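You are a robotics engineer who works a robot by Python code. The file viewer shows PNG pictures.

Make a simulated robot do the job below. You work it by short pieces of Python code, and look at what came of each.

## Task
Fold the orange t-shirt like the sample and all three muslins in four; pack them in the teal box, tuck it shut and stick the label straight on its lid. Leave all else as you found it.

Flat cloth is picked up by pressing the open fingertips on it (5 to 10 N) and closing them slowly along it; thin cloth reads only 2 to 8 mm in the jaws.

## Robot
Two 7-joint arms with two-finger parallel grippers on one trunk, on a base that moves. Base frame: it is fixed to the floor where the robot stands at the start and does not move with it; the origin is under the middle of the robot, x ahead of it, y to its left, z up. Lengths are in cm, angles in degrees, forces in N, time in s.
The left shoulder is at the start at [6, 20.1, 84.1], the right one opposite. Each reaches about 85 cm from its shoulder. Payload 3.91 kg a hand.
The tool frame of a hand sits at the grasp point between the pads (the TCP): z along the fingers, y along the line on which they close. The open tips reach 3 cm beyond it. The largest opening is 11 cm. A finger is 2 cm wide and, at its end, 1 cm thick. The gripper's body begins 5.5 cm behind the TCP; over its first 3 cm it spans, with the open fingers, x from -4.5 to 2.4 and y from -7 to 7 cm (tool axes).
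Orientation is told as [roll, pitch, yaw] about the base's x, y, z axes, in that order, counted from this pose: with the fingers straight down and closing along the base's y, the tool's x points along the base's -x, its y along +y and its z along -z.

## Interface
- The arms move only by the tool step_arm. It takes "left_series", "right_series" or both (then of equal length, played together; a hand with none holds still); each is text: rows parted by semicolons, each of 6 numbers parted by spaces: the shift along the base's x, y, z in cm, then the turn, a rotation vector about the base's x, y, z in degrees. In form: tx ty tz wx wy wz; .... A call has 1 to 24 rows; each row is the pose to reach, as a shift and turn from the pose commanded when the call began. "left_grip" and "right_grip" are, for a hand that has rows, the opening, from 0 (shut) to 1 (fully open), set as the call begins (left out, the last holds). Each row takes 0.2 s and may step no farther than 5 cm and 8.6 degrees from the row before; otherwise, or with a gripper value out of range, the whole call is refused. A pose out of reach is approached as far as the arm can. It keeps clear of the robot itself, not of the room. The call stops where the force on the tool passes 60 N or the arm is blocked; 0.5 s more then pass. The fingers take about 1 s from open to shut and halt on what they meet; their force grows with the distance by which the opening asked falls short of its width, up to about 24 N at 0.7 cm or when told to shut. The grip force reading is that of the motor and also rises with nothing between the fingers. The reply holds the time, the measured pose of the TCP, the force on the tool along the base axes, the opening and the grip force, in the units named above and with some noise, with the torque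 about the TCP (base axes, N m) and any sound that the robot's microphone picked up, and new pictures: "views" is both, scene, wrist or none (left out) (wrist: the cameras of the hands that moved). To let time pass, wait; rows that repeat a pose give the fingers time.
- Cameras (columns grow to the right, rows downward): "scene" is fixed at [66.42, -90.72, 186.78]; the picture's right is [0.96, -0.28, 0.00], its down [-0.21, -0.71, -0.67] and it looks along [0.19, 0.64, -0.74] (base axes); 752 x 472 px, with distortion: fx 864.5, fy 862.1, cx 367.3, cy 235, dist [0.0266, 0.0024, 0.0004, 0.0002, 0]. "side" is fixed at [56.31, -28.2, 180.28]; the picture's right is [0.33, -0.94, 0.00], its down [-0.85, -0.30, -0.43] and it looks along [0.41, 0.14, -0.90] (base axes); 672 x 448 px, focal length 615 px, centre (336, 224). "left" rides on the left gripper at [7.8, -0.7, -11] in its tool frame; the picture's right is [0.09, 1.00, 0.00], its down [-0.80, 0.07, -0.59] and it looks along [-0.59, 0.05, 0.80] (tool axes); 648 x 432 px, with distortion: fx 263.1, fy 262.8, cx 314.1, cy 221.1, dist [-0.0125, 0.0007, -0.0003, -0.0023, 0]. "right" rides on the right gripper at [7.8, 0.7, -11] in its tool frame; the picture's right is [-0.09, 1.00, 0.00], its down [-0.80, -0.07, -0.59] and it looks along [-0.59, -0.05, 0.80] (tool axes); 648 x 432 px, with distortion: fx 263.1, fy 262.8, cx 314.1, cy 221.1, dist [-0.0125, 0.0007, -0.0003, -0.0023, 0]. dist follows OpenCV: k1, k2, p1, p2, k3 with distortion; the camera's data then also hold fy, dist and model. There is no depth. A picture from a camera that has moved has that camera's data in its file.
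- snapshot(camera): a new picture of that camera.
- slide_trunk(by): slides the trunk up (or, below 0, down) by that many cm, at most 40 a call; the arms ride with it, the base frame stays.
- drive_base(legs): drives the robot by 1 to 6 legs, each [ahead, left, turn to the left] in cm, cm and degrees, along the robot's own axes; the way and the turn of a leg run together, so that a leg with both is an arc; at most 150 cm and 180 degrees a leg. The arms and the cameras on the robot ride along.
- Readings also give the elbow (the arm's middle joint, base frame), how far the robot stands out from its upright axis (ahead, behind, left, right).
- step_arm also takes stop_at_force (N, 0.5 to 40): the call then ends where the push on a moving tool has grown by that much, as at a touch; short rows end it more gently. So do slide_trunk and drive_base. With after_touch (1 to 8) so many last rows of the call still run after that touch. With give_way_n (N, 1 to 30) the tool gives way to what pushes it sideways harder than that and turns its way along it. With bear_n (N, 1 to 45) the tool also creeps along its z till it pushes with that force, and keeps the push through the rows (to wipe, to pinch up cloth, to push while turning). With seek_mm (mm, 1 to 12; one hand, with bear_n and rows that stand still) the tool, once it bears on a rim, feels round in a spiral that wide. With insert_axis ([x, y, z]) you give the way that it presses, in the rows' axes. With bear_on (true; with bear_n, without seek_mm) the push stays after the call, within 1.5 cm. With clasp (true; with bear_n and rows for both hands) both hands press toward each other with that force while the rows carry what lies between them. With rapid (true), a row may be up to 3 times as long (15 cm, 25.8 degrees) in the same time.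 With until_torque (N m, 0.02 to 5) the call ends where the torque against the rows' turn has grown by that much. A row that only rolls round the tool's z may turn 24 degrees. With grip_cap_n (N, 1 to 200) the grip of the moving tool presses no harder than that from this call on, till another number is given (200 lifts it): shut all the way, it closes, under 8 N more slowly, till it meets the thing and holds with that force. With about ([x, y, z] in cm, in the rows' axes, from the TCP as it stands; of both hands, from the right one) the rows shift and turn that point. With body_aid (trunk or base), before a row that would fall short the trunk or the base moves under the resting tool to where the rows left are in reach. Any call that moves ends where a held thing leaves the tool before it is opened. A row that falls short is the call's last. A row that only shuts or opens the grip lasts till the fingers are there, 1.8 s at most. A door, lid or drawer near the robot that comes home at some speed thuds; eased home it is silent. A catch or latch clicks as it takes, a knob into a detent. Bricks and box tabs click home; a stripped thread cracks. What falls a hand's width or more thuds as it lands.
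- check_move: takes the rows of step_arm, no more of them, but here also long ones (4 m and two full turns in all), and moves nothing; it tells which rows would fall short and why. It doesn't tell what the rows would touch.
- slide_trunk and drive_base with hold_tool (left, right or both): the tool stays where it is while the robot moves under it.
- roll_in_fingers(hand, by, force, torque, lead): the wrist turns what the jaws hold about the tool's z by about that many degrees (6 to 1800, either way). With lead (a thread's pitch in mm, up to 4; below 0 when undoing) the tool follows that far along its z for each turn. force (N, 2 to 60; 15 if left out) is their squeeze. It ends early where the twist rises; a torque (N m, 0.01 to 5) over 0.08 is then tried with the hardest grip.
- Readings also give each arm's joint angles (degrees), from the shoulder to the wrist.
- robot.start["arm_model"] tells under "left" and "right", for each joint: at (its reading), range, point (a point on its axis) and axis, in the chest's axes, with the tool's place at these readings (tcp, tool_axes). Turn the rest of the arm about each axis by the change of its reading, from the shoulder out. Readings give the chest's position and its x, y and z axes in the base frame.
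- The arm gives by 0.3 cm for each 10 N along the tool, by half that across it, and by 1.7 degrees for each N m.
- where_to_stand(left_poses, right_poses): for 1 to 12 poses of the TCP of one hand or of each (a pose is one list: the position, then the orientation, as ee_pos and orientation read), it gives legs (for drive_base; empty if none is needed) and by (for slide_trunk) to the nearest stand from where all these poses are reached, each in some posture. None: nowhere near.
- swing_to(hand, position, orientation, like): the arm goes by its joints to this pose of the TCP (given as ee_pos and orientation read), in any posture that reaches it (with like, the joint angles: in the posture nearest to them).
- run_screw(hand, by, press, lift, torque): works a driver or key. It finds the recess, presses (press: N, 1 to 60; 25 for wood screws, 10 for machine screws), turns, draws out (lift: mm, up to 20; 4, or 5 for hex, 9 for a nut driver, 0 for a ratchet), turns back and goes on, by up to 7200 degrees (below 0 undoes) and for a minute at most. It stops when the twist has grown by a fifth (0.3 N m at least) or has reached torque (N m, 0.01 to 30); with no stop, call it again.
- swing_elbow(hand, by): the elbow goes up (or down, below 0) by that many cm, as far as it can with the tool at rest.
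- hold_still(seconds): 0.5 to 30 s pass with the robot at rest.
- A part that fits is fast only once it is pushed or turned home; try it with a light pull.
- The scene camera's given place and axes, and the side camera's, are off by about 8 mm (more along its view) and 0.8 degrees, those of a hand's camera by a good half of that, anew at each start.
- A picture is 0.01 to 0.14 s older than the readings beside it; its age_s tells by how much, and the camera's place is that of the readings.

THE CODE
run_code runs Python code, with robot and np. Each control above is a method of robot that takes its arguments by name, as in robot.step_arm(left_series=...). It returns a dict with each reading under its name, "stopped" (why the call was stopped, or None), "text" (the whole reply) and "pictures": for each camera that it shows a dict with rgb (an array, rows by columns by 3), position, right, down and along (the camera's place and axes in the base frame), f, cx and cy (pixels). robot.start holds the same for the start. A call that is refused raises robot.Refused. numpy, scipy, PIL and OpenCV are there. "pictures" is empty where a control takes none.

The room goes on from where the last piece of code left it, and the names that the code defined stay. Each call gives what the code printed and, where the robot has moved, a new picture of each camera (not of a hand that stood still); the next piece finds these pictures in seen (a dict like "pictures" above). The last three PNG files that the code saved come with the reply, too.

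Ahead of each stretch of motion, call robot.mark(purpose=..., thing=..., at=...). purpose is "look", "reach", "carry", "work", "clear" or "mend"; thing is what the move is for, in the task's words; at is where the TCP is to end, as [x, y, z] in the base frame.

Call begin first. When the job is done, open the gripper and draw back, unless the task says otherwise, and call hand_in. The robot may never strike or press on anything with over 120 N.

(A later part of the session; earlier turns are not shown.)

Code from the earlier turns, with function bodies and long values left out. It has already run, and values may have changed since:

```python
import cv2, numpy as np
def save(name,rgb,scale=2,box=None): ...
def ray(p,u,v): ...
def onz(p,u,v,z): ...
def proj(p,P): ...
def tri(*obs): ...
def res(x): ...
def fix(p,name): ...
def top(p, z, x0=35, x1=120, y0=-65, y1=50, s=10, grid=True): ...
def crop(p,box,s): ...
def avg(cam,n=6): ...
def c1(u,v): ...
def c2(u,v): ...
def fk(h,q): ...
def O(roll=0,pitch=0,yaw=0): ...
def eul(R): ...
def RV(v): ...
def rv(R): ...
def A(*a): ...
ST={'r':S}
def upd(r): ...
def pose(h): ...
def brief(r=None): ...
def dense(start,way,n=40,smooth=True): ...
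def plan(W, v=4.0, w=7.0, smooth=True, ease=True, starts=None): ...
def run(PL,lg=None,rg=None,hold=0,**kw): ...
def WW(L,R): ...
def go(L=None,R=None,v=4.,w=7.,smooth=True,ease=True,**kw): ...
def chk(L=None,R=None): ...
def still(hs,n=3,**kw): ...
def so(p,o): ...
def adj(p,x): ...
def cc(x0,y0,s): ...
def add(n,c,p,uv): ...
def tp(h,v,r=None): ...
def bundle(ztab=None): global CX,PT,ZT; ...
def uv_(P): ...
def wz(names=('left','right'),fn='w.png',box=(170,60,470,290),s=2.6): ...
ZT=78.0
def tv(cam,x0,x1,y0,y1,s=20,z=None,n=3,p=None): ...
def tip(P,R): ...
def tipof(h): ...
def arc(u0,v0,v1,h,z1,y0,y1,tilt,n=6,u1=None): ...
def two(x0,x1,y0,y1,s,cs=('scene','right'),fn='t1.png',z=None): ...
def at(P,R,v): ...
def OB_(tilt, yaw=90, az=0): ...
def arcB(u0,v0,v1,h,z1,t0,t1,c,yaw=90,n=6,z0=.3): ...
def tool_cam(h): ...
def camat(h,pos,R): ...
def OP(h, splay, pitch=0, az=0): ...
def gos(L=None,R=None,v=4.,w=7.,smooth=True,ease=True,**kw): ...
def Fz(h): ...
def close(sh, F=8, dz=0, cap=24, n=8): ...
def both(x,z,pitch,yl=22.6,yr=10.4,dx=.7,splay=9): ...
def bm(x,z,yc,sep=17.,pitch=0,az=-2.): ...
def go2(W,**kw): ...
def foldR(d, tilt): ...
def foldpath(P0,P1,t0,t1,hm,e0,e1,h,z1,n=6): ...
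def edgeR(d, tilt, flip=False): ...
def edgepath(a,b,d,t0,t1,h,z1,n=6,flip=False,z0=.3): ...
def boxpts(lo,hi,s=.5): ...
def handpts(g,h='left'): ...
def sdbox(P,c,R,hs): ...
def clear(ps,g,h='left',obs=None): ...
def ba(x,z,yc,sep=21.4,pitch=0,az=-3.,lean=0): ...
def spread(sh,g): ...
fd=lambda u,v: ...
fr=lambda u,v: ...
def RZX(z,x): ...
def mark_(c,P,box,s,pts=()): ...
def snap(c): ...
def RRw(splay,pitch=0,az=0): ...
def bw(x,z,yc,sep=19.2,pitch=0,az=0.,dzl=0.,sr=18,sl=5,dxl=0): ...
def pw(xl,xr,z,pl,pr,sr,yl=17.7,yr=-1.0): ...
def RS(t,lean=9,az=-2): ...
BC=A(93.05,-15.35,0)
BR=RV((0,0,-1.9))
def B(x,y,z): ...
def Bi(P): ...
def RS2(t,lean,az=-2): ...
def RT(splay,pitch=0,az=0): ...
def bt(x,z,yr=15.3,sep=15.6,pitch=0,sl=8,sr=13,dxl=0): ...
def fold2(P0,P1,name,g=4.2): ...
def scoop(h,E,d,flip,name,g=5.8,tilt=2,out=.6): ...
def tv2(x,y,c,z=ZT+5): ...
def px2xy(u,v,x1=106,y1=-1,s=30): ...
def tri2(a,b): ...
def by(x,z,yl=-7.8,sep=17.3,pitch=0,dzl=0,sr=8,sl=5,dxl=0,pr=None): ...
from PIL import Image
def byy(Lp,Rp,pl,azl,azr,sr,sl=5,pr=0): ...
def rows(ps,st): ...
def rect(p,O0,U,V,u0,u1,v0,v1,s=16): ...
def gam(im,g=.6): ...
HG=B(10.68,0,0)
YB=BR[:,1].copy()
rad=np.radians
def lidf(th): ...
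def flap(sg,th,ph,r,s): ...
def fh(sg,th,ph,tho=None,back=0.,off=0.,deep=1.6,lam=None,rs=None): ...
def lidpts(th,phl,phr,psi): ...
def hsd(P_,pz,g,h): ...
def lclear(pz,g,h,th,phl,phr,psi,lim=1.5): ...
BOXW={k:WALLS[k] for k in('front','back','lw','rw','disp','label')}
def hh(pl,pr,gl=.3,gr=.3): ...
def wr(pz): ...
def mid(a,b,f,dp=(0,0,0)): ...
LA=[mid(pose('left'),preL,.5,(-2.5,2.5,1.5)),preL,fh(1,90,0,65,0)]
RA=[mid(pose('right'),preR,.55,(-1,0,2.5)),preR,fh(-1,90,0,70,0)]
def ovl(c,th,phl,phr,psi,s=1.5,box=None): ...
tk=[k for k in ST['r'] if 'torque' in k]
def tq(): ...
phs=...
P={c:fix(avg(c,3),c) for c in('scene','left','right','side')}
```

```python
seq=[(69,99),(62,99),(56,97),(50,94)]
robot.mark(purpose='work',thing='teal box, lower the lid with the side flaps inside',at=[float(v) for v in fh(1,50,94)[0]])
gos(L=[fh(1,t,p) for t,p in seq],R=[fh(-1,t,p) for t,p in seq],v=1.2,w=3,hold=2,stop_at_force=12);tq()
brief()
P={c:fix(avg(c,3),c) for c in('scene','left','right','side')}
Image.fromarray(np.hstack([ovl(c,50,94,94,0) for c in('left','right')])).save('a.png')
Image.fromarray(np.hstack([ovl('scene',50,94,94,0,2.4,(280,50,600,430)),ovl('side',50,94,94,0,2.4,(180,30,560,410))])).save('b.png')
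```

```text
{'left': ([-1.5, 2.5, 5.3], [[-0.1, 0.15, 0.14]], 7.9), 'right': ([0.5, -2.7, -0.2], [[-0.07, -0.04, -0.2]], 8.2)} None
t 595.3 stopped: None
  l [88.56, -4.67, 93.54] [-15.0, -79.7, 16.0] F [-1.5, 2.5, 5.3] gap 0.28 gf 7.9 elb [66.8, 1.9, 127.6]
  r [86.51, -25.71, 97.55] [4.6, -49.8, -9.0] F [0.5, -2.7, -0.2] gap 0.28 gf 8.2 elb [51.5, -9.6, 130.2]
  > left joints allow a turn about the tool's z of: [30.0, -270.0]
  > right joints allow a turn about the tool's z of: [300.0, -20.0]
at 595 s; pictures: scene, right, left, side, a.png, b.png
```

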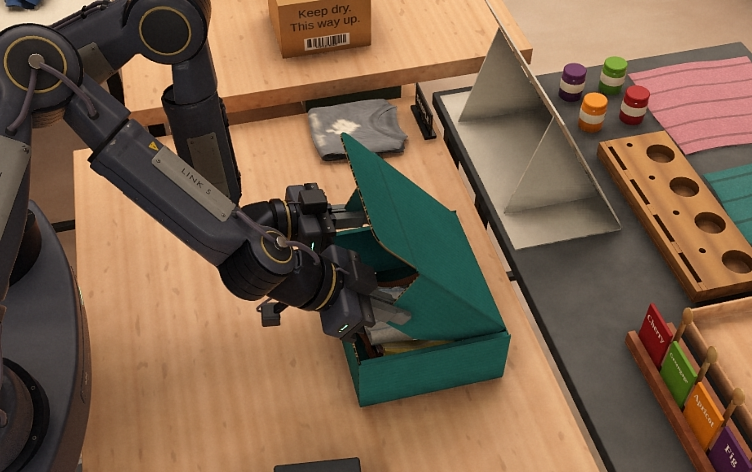

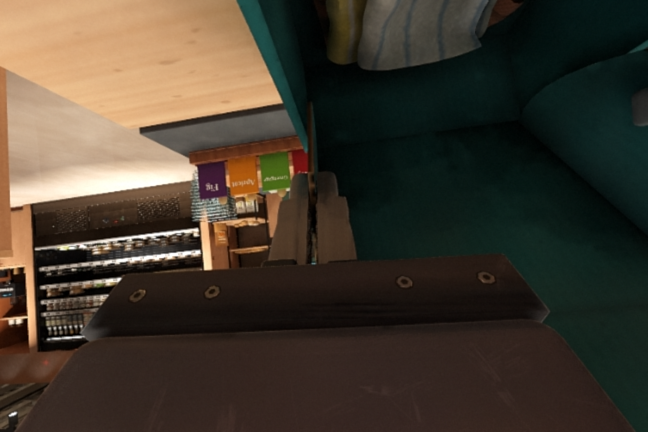

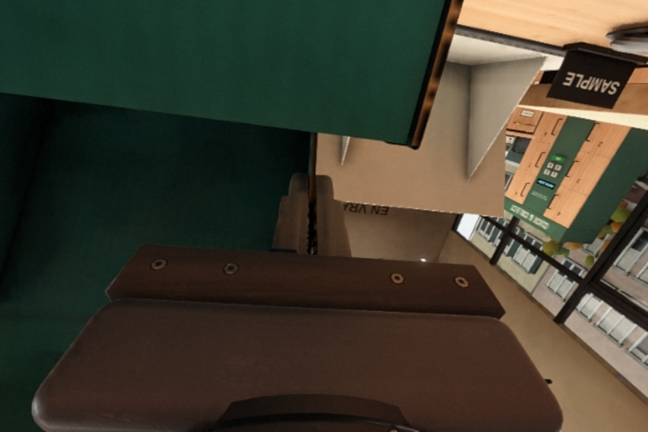

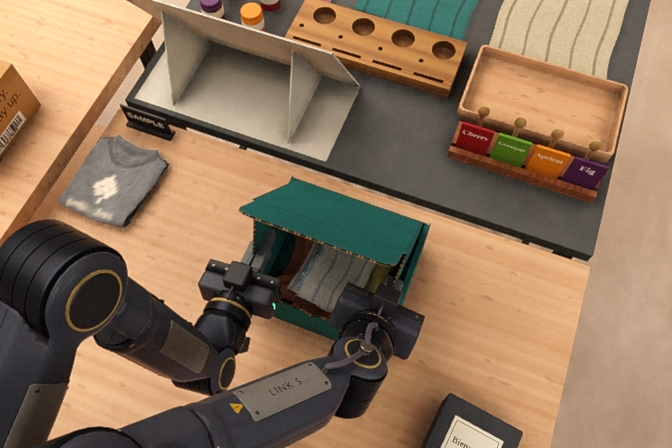

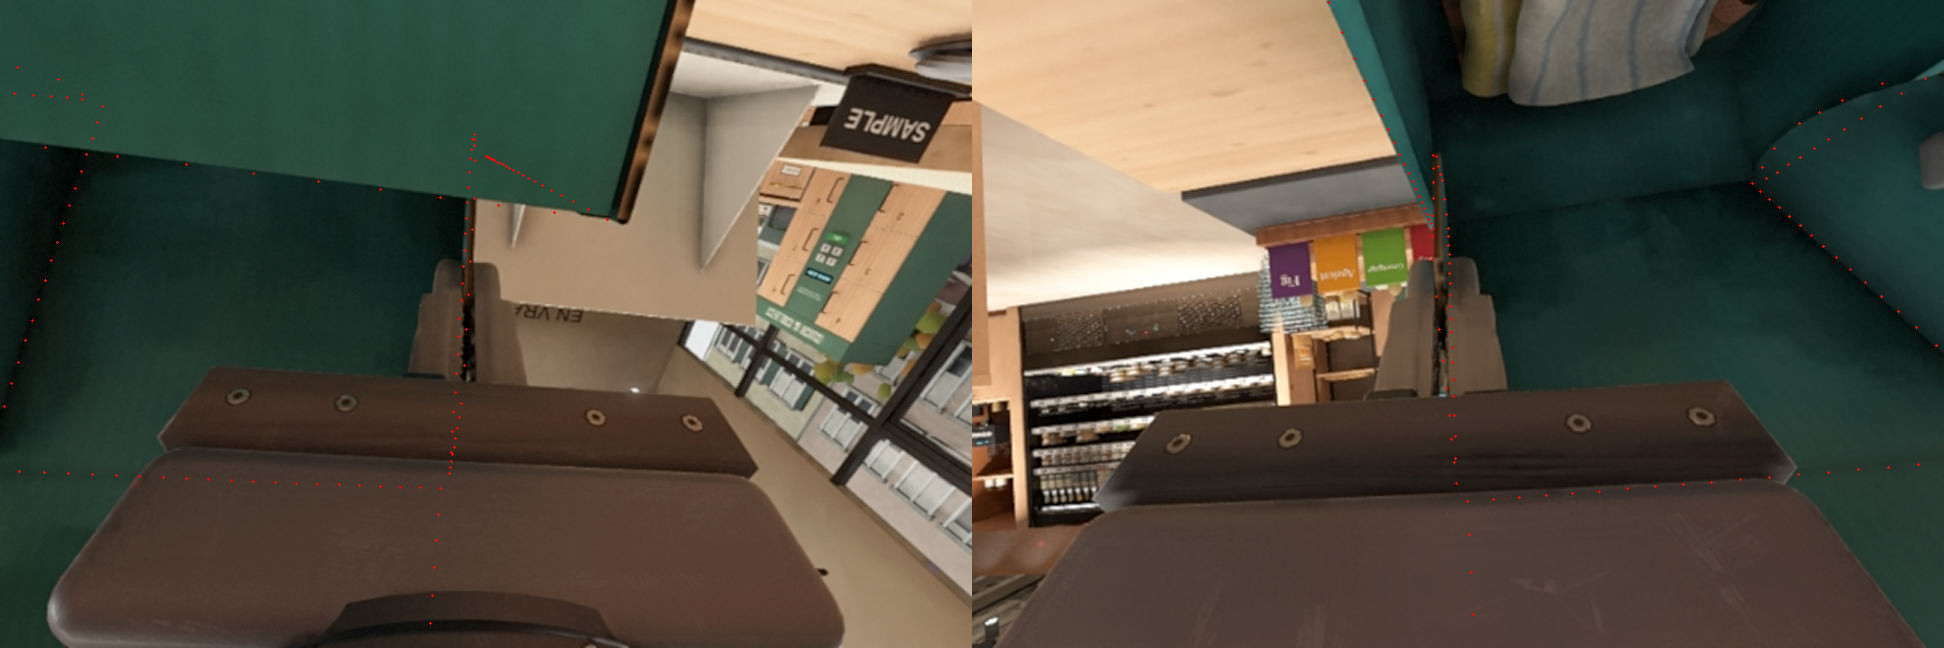

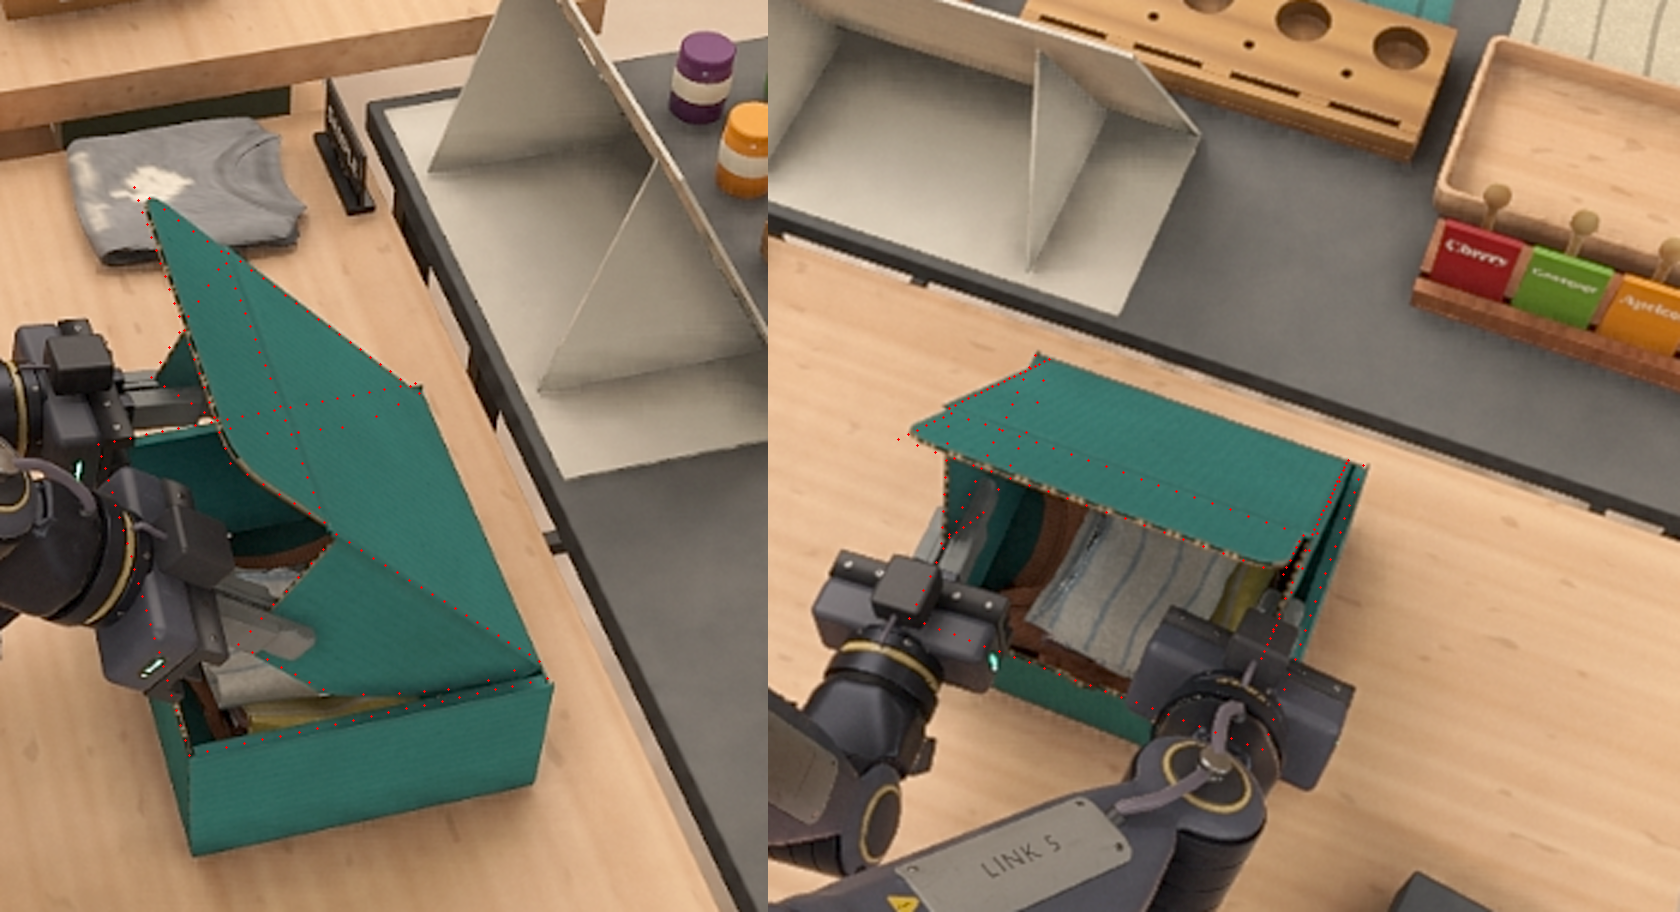

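```python
def tuckf(th,psi):
    e,n=lidf(th);t=e*np.cos(rad(psi))+n*np.sin(rad(psi));o=e*np.sin(rad(psi))-n*np.cos(rad(psi));return HG+21*e,t,o
def VR(lean,sy): return RV((0,0,-1.9))@RV((0,-lean,0))@O(yaw=90*sy)
def vp(th,psi,d,g,lean,sy,u=-2.,off=.15):
    C,t,o=tuckf(th,psi);R=VR(lean,sy);fw=RV((0,0,-1.9))@RV((0,-lean,0))@A(1,0,0)
    return tip(C+d*t+o*off+u*YB+fw*g/2,R)
for sy in(1,-1):
    top_=vp(50,0,5.5,8.5,5,sy,off=.2);top_=(top_[0]+A(0,0,4),top_[1])
    b1=fh(-1,50,92,back=5);b2=(b1[0]+A(-5.5,-1.5,4),RV((0,10,0))@b1[1])
    Wt=[b1,b2,tip((79.5,-24,113),RV((0,-22,0))@O(yaw=35*sy)),tip((85,-19,116),RV((0,-10,0))@O(yaw=75*sy)),top_]
    PL=plan({'right':Wt})['right'];o={}
    for i,pz in enumerate(PL):
        for k,v in lclear(pz,2.6 if i<5 else 8.5,'right',50,94,90,0,2).items(): o[k]=min(o.get(k,9),v)
    Wp=[vp(50,p,d,8.5,5,sy) for p,d in[(20,5.5),(45,5.5),(70,5.3),(90,5),(108,4.8)]]
    print(sy,o,clear(PL,2.6,'right',BOXW),min(hh(pose('left'),pz,.3,8.5) for pz in PL+Wp))
    chk(R=Wt+Wp+[vp(15,104,4.8,5.8,36,sy)])
for psi in(60,90,108): print(lclear(pose('left'),.3,'left',50,94,90,psi,2),lclear(vp(50,psi,4.8,8.5,5,1),8.5,'right',50,94,90,psi,2))
```

```text
1 {('fing', 'dr'): 0.8} {} 5.3
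every row is in reach
-1 {('fing', 'dr'): 0.8} {} 5.3
every row is in reach
{('fing', 'dl'): 0.1} {('fing', 'tuck'): 0.1}
{('body', 'tuck'): 0.6, ('fing', 'dl'): 0.1} {('fing', 'tuck'): 0.1}
{('fing', 'dl'): 0.1} {('fing', 'tuck'): 0.1}
at 595 s; pictures: scene, side
```

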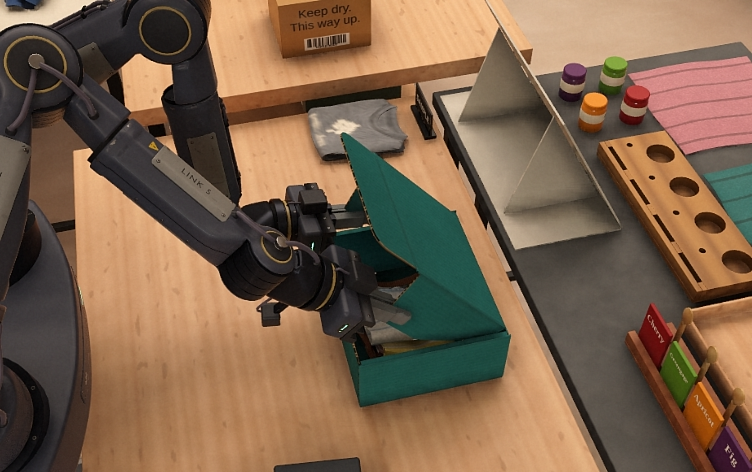

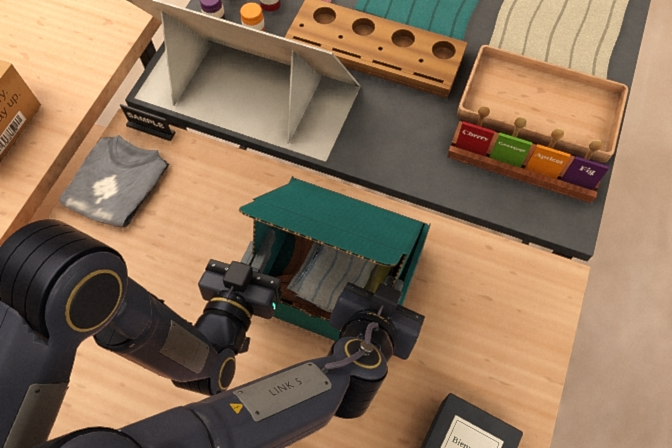

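```python
sy=1
top_=vp(50,0,5.5,8.5,5,sy,off=.2);top_=(top_[0]+A(0,0,3),top_[1])
robot.mark(purpose='clear',thing='teal box, right side flap',at=[float(v) for v in b1[0]])
still(['right'],n=3,rg=2.6);tq()
im1=gam(crop(avg('right',2),(170,0,500,260),2.4))
gos(R=[b1],v=3,ease=False);tq()
robot.mark(purpose='reach',thing='teal box, tuck flap',at=[float(v) for v in top_[0]])
gos(R=[b2,tip((79.5,-24,113),RV((0,-22,0))@O(yaw=35*sy)),tip((85,-19,116),RV((0,-10,0))@O(yaw=75*sy)),top_],rg=8.5,v=4,w=8,hold=2);tq()
brief()
P={c:fix(avg(c,3),c) for c in('scene','left','right','side')}
Image.fromarray(np.hstack([ovl(c,50,94,90,0) for c in('left','right')])).save('a.png')
```

```text
{'left': ([-2.5, 1.6, 4.2], [[-0.06, 0.09, 0.09]], 7.8), 'right': ([0.5, -0.3, 0.0], [[-0.03, 0.02, 0.0]], 0.2)} None
    {'left': ([-3.2, 0.6, 4.4], [[0.0, 0.12, 0.04]], 7.9), 'right': ([0.5, 0.1, -0.1], [[-0.03, 0.01, -0.02]], 0.2)} None
    {'left': ([-2.0, -0.2, 3.3], [[0.06, 0.15, -0.03]], 8.2), 'right': ([0.4, -0.3, -0.4], [[0.04, 0.05, 0.0]], 0.0)} None
t 601.3 stopped: None
  l [88.59, -4.87, 93.48] [-12.5, -79.6, 13.2] F [-2.0, -0.2, 3.3] gap 0.28 gf 8.2 elb [66.8, 1.8, 127.6]
  r [90.82, -17.3, 115.48] [-4.9, -0.3, 88.0] F [0.4, -0.3, -0.4] gap 8.51 gf 0.0 elb [61.4, -32.3, 136.5]
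  > right joints allow a turn about the tool's z of: [250.0, -120.0]
at 601 s; pictures: scene, right, side, a.png
```

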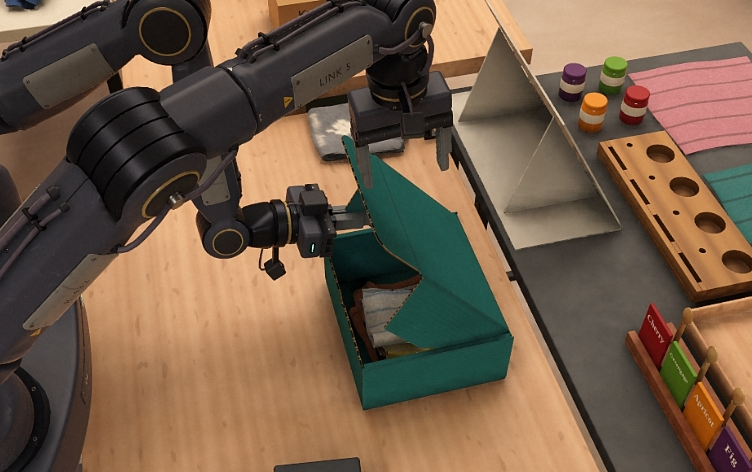

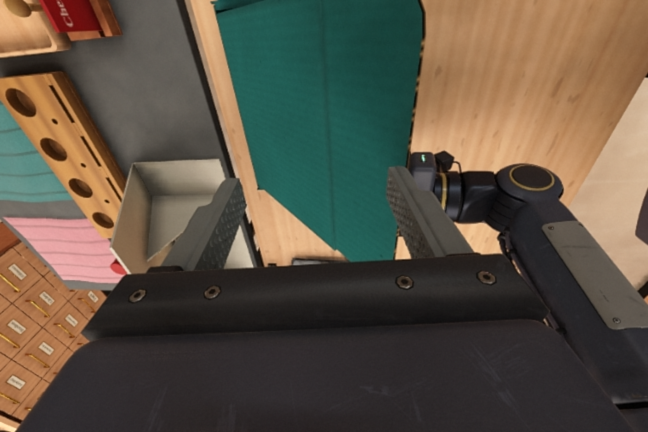

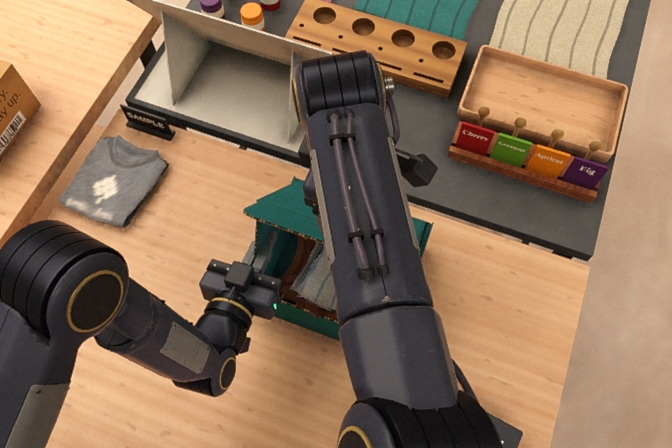

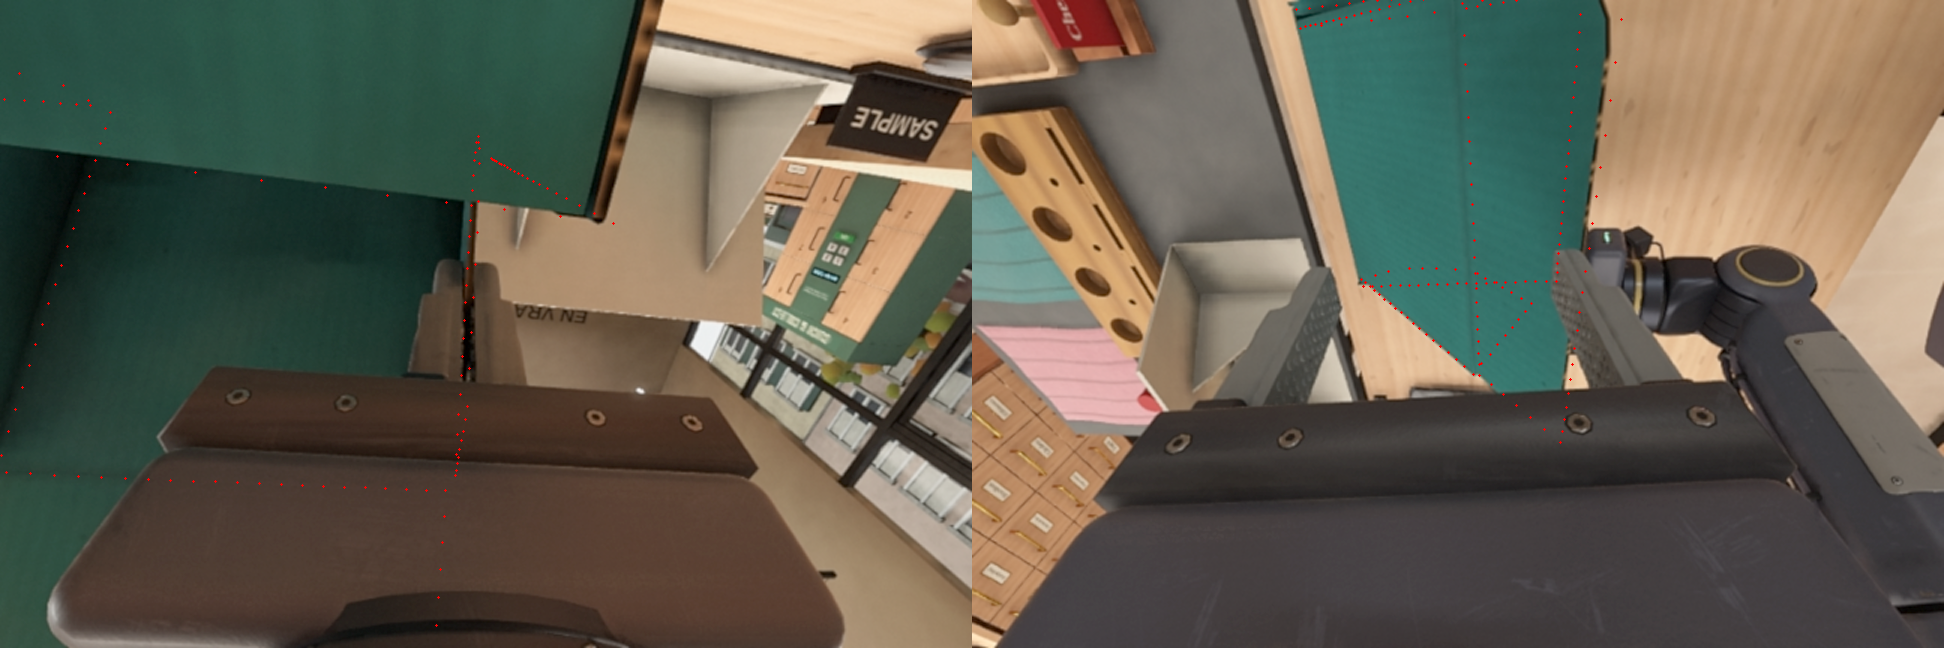

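```python
BC=BC+A(.33,-.3,0);HG=HG+A(.33,-.3,0)
robot.mark(purpose='work',thing='teal box, fold the tuck flap',at=[float(v) for v in vp(50,108,4.8,8.5,5,sy)[0]])
Wp=[vp(50,p,d,8.5,5,sy) for p,d in[(0,5.5),(22,5.5),(45,5.5),(70,5.3)]]
gos(R=Wp,v=1.6,stop_at_force=9);tq()
if not ST['r']['stopped']:
    gos(R=[vp(50,p,d,8.5,5,sy) for p,d in[(90,5),(108,4.8)]],v=1.2,stop_at_force=7,hold=2);tq()
brief()
P={c:fix(avg(c,3),c) for c in('scene','left','right','side')}
Image.fromarray(np.hstack([ovl(c,50,94,90,108) for c in('left','right')])).save('a.png')
Image.fromarray(np.hstack([ovl('scene',50,94,90,108,3,(260,130,560,430)),ovl('side',50,94,90,108,3,(180,110,500,410))])).save('b.png')
```

```text
{'left': ([-0.7, 0.1, 1.7], [[0.09, 0.3, 0.08]], 8.3), 'right': ([-1.8, -0.3, 3.9], [[0.05, 0.32, 0.03]], 1.3)} None
    {'left': ([1.5, 1.7, 1.7], [[0.18, 0.34, 0.29]], 8.4), 'right': ([-2.9, -2.5, 1.8], [[-0.03, 0.26, 0.13]], 2.0)} None
t 607.6 stopped: None
  l [88.79, -4.81, 93.53] [-11.0, -79.5, 12.3] F [1.5, 1.7, 1.7] gap 0.29 gf 8.4 elb [66.7, 1.8, 127.7]
  r [91.71, -17.67, 104.03] [-5.1, 0.4, 88.2] F [-2.9, -2.5, 1.8] gap 8.58 gf 2.0 elb [63.7, -32.4, 133.5]
  > right joints allow a turn about the tool's z of: [260.0, -120.0]
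at 608 s; pictures: scene, right, side, a.png, b.png
```

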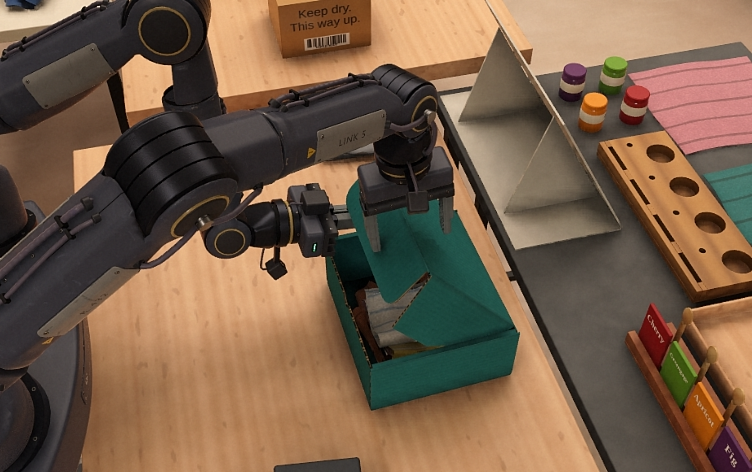

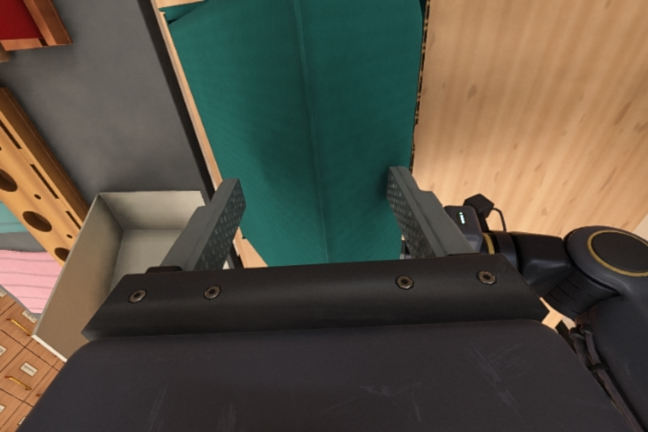

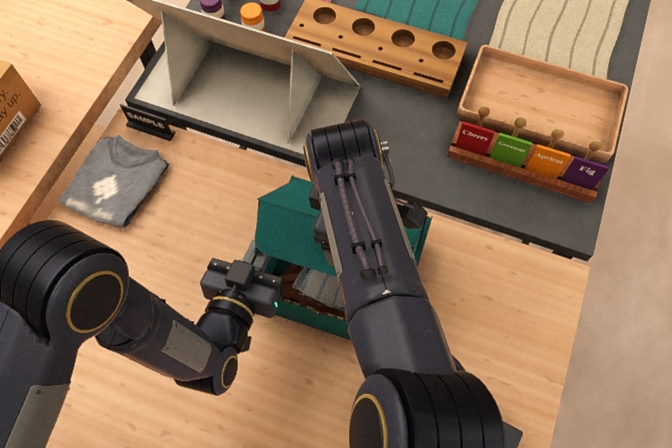

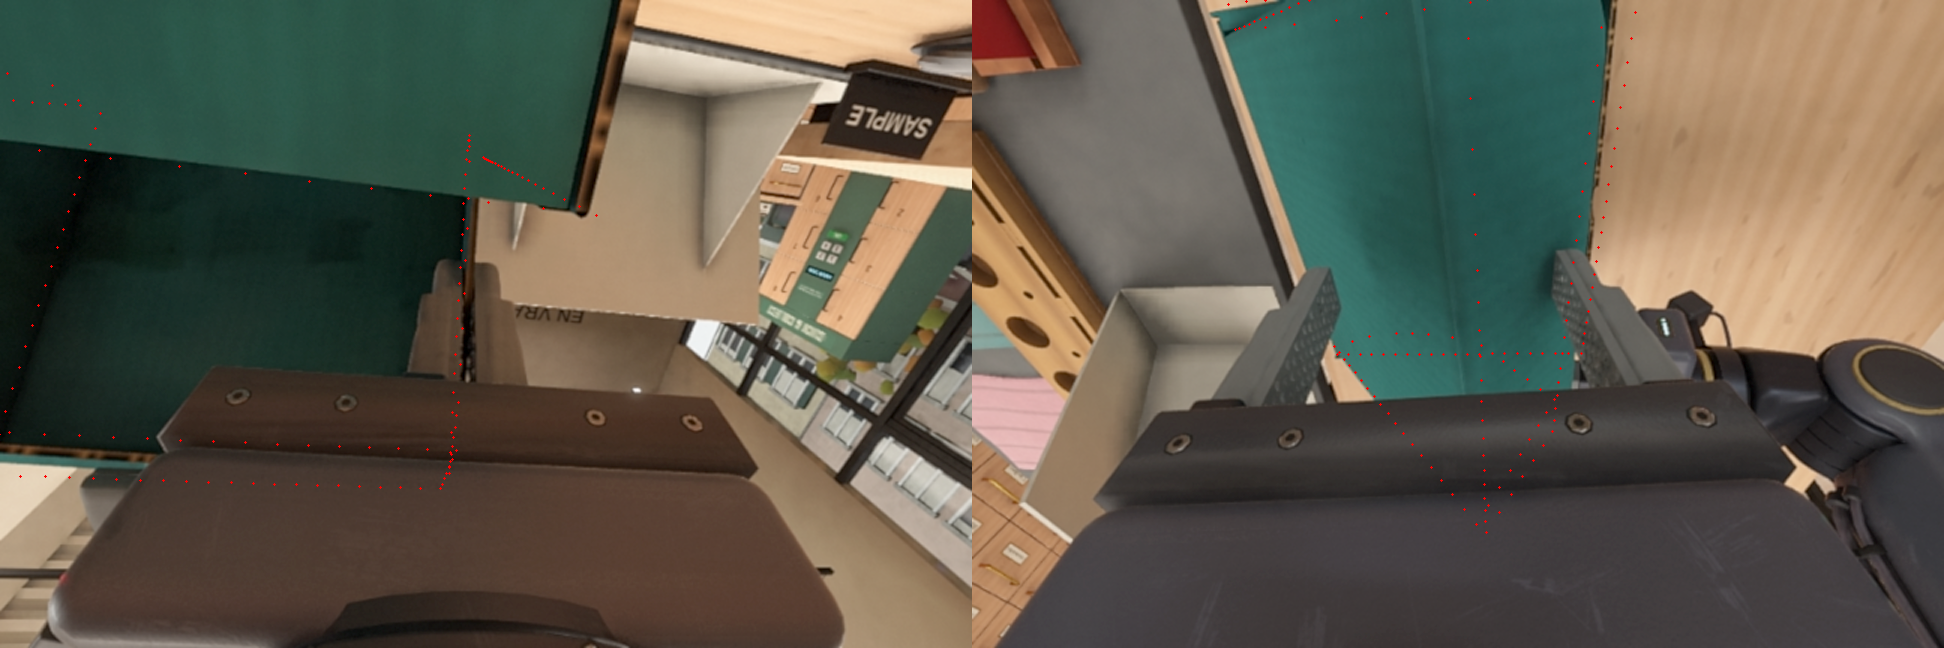

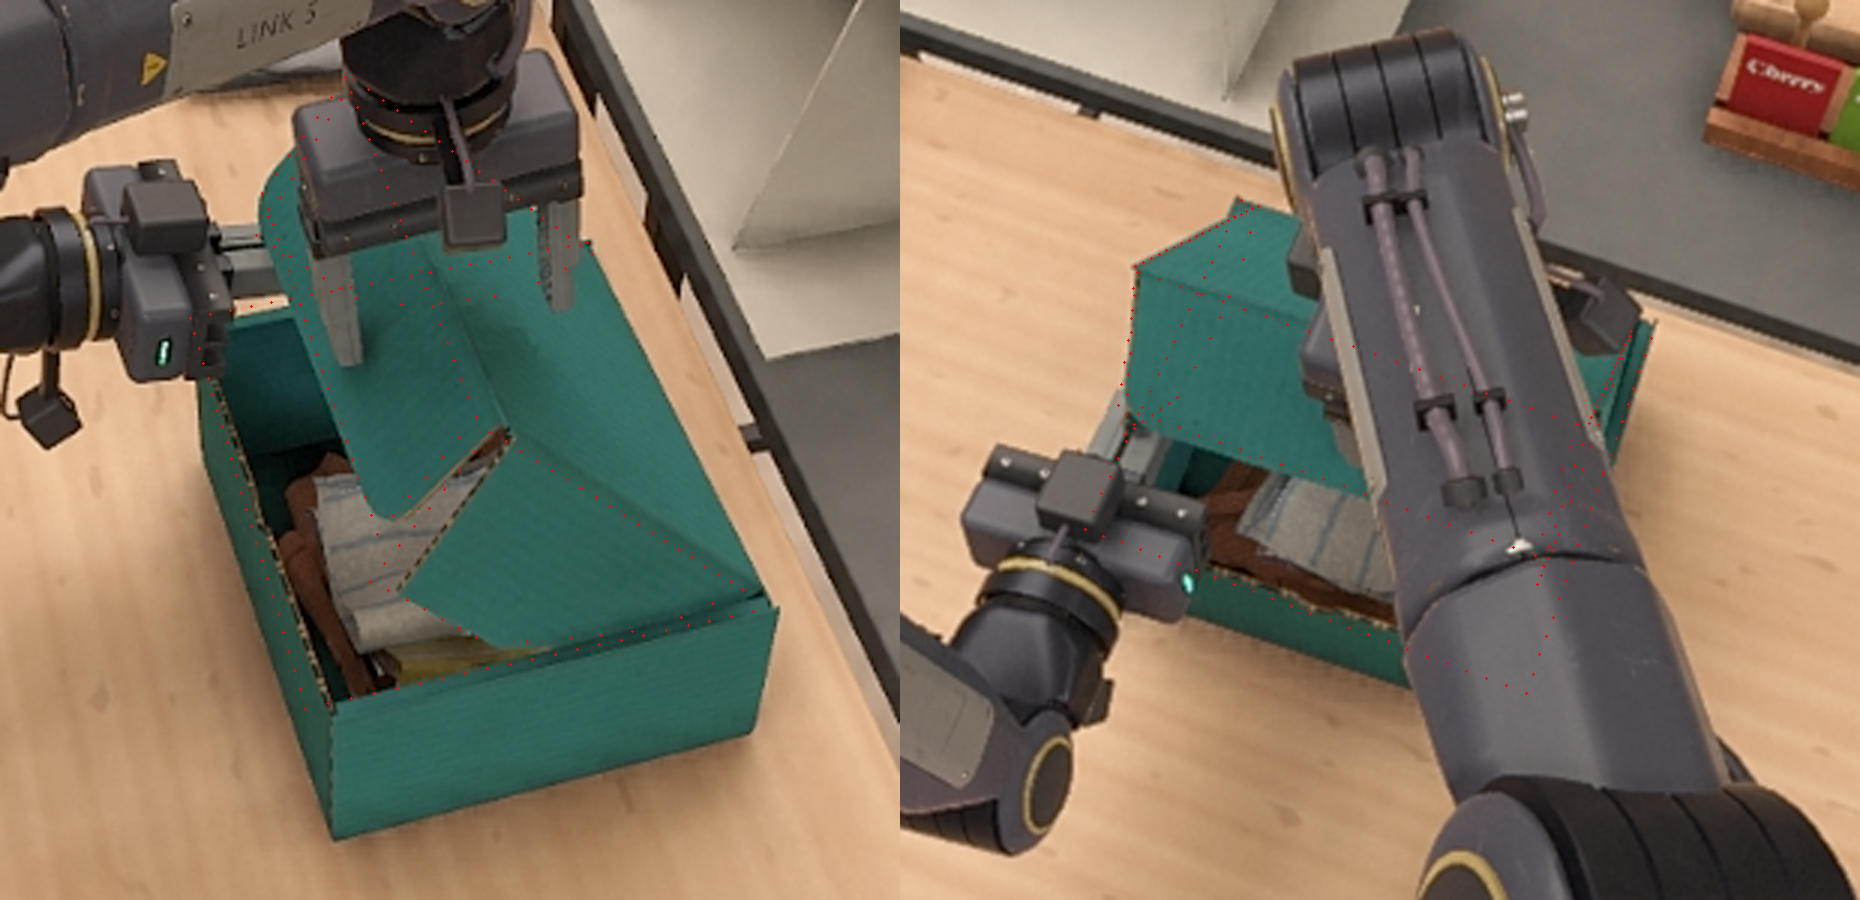

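```python
ps=P['scene']
a0,b0=onz(ps,360.8-.5,406.7-.5,ZT),onz(ps,502-.5,375.8-.5,ZT);a1,b1_=onz(ps,371.3-.5,410-.5,ZT),onz(ps,510.7-.5,374.3-.5,ZT)
print(a0,b0,a1,b1_,np.degrees(np.arctan2(*(b0-a0)[1::-1])),np.degrees(np.arctan2(*(b1_-a1)[1::-1])))
print(onz(ps,327.7-.5,282.7-.5,ZT))
def setbox(x,y,yaw):
    global BC,BR,HG,YB,BYAW
    BC=A(x,y,0);BYAW=yaw;BR=RV((0,0,yaw));HG=B(10.68,0,0);HG[2]=88.7;YB=BR[:,1].copy()
    for k,(c,hs) in {'front':((-10.5,0),(.15,12.27,5.3)),'back':((10.5,0),(.15,12.27,5.3)),'lw':((0,11.82),(10.65,.45,5.3)),'rw':((0,-11.82),(10.65,.45,5.3))}.items(): BOXW[k]=(B(*c,83.3),BR.copy(),A(*hs))
dy=np.degrees(np.arctan2(*(b1_-a1)[1::-1]))-np.degrees(np.arctan2(*(b0-a0)[1::-1]))
c1=(a1+b1_)/2+RV((0,0,dy))@(A(93.05,-15.35,ZT)-(a0+b0)/2);print(c1,dy)
setbox(c1[0],c1[1],-1.9+dy)
Image.fromarray(np.hstack([ovl(c,50,91,88,100) for c in('left','right')])).save('a.png')
Image.fromarray(np.hstack([ovl('scene',50,91,88,100,3,(260,130,560,430)),ovl('side',50,91,88,100,3,(180,110,500,410))])).save('b.png')
```

```text
[ 82.08 -27.31  77.94] [103.51 -28.13  77.94] [ 83.38 -28.26  77.94] [104.84 -28.25  77.94] -2.2001546193218746 0.017719956962088602
[83.21 -3.63 77.94]
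[ 93.88 -15.88  77.94] 2.2178745762839633
at 608 s; pictures: a.png, b.png
```

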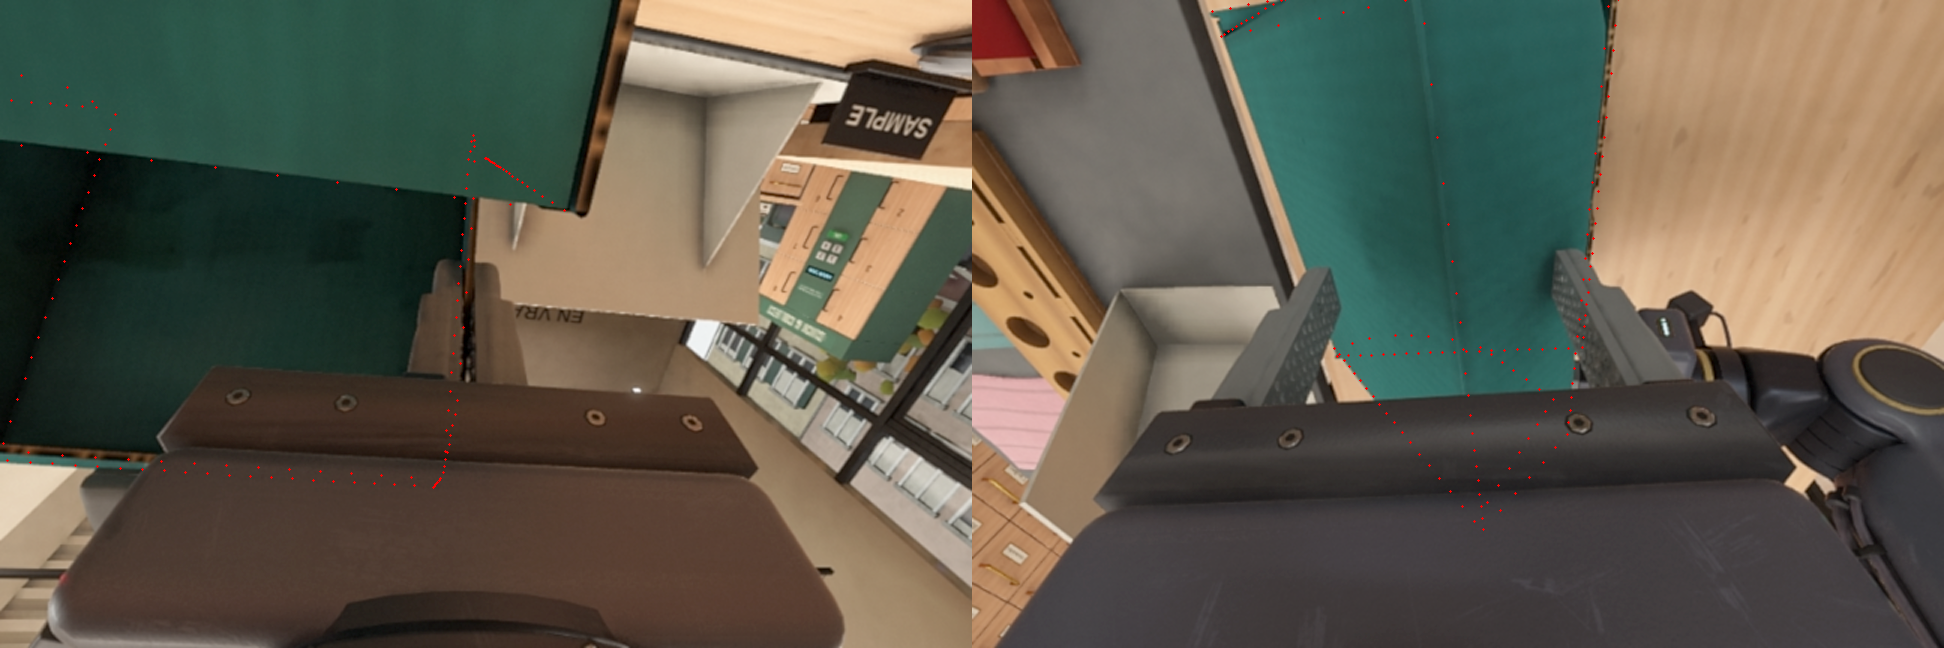

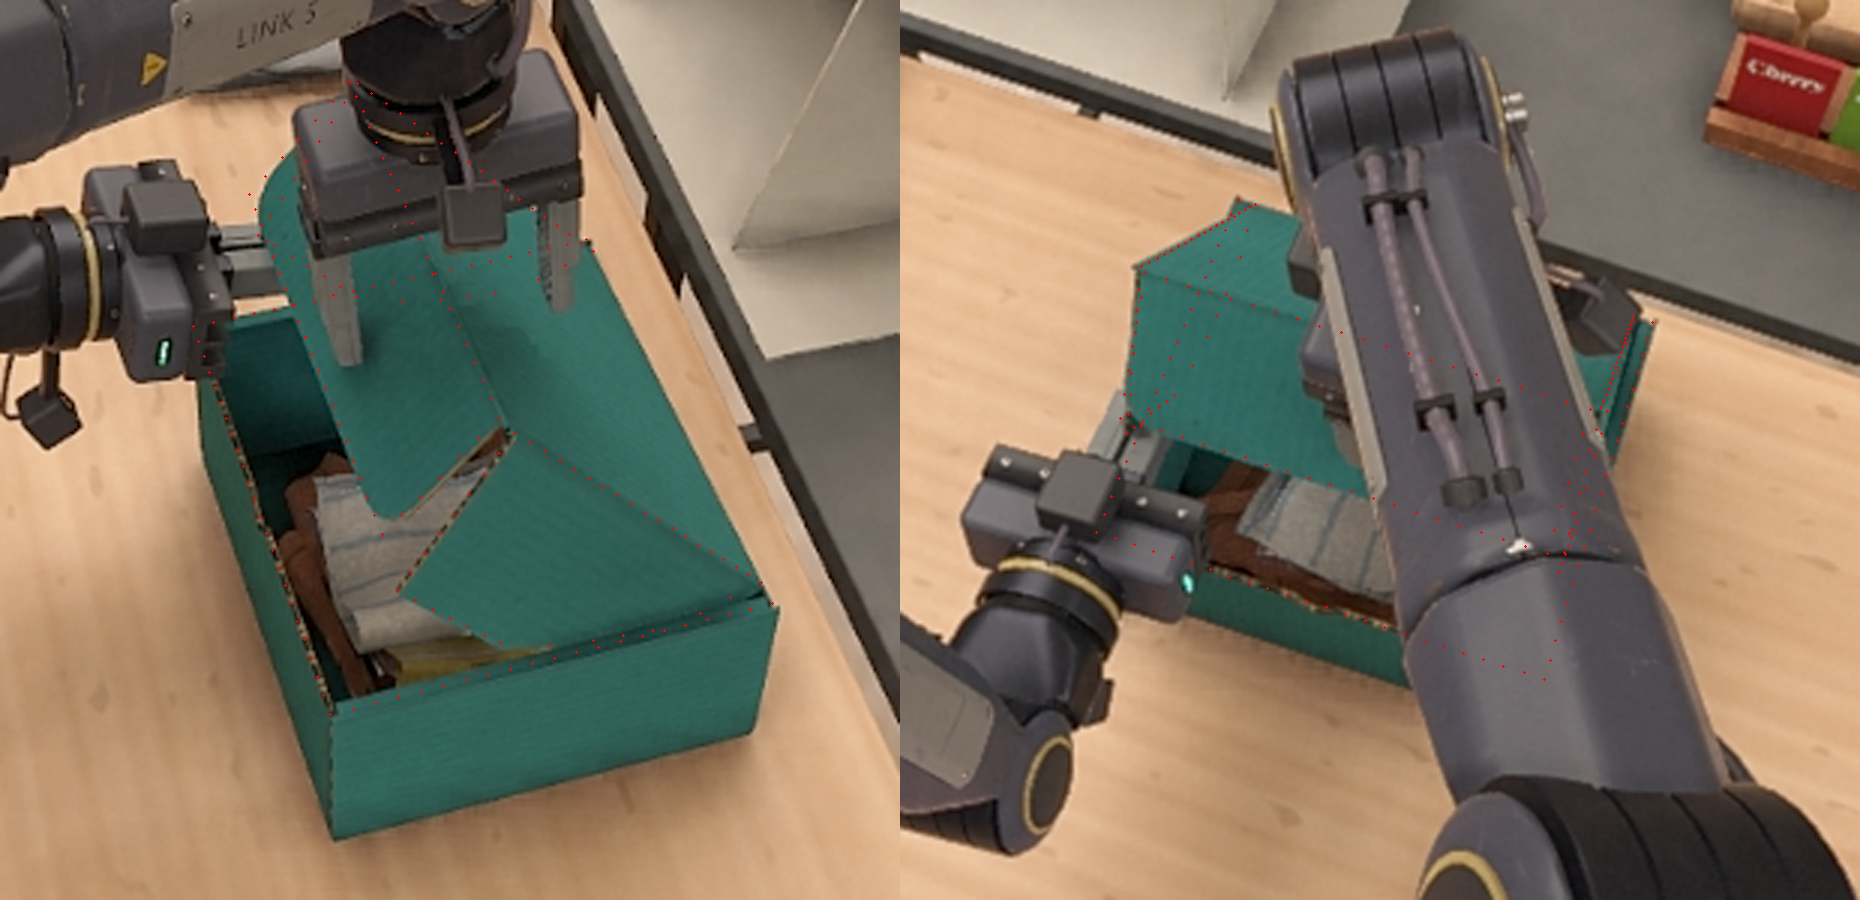

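```python
def VR(lean,sy=1): return RV((0,0,BYAW))@RV((0,-lean,0))@O(yaw=90*sy)
def vp(th,psi,d,g,lean,sy=1,u=-1.8,off=.15):
    C,t,o=tuckf(th,psi);R=VR(lean,sy);fw=RV((0,0,BYAW))@RV((0,-lean,0))@A(1,0,0)
    return tip(C+d*t+o*off+u*YB+fw*g/2,R)
print(Bi(tp('right',(0,0,3))))
go(R=[vp(50,108.5,5.2,6.4,5)],rg=6.4,v=.4,ease=False,hold=2);tq()
brief()
P={c:fix(avg(c,3),c) for c in('scene','left','right','side')}
Image.fromarray(np.hstack([ovl('scene',50,91,88,108,3,(260,130,560,430)),ovl('right',50,91,88,108,2.083)])).save('b.png')
```

```text
[ -1.92  -1.81 101.04]
    {'left': ([0.6, 0.9, 2.0], [[0.2, 0.18, 0.24]], 9.0), 'right': ([-2.7, -1.7, 1.8], [[-0.01, 0.2, 0.09]], 1.5)} None
t 608.9 stopped: None
  l [88.71, -4.86, 93.51] [-11.0, -79.6, 12.1] F [0.6, 0.9, 2.0] gap 0.32 gf 9.0 elb [66.7, 1.7, 127.6]
  r [91.26, -17.7, 103.71] [-5.0, -0.1, 90.5] F [-2.7, -1.7, 1.8] gap 7.25 gf 1.5 elb [63.6, -32.9, 133.8]
  > right joints allow a turn about the tool's z of: [260.0, -120.0]
at 609 s; pictures: scene, right, side
```

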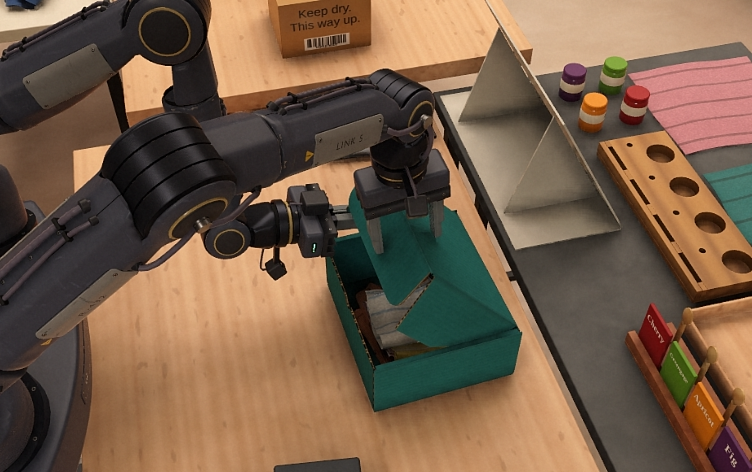

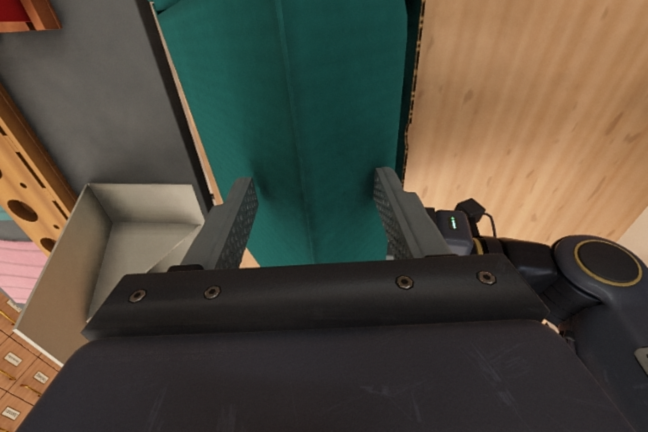

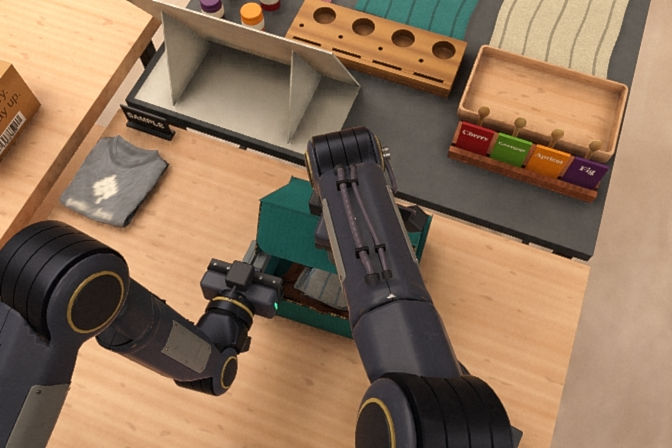

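```python
upd(robot.hold_still(seconds=.5));tq();brief()
P={c:fix(avg(c,4),c) for c in('scene','left','right','side')}
setbox(94.15,-16.05,1.1)
Image.fromarray(np.hstack([ovl('scene',50,90,88,106,3,(260,130,560,430)),ovl('right',50,90,88,106,3,(130,0,460,300))])).save('b.png')
Image.fromarray(np.hstack([ovl('side',50,90,88,106,3,(180,110,500,410)),ovl('left',50,90,88,106,2.0,(0,0,480,432))[:900] if False else cv2.resize(ovl('left',50,90,88,106,2,(0,0,480,432)),(1000,900))])).save('a.png')
```

```text
{'left': ([0.6, 0.9, 2.6], [[0.22, 0.15, 0.29]], 9.9), 'right': ([-2.1, -2.0, 1.8], [[-0.04, 0.18, 0.08]], 0.8)} None
t 609.7 stopped: None
  l [88.72, -4.86, 93.5] [-10.9, -79.7, 12.1] F [0.6, 0.9, 2.6] gap 0.35 gf 9.9 elb [66.7, 1.7, 127.6]
  r [91.27, -17.74, 103.69] [-5.1, 0.1, 90.6] F [-2.1, -2.0, 1.8] gap 6.4 gf 0.8 elb [63.6, -32.9, 133.8]
at 610 s; pictures: scene, right, side, b.png, a.png
```

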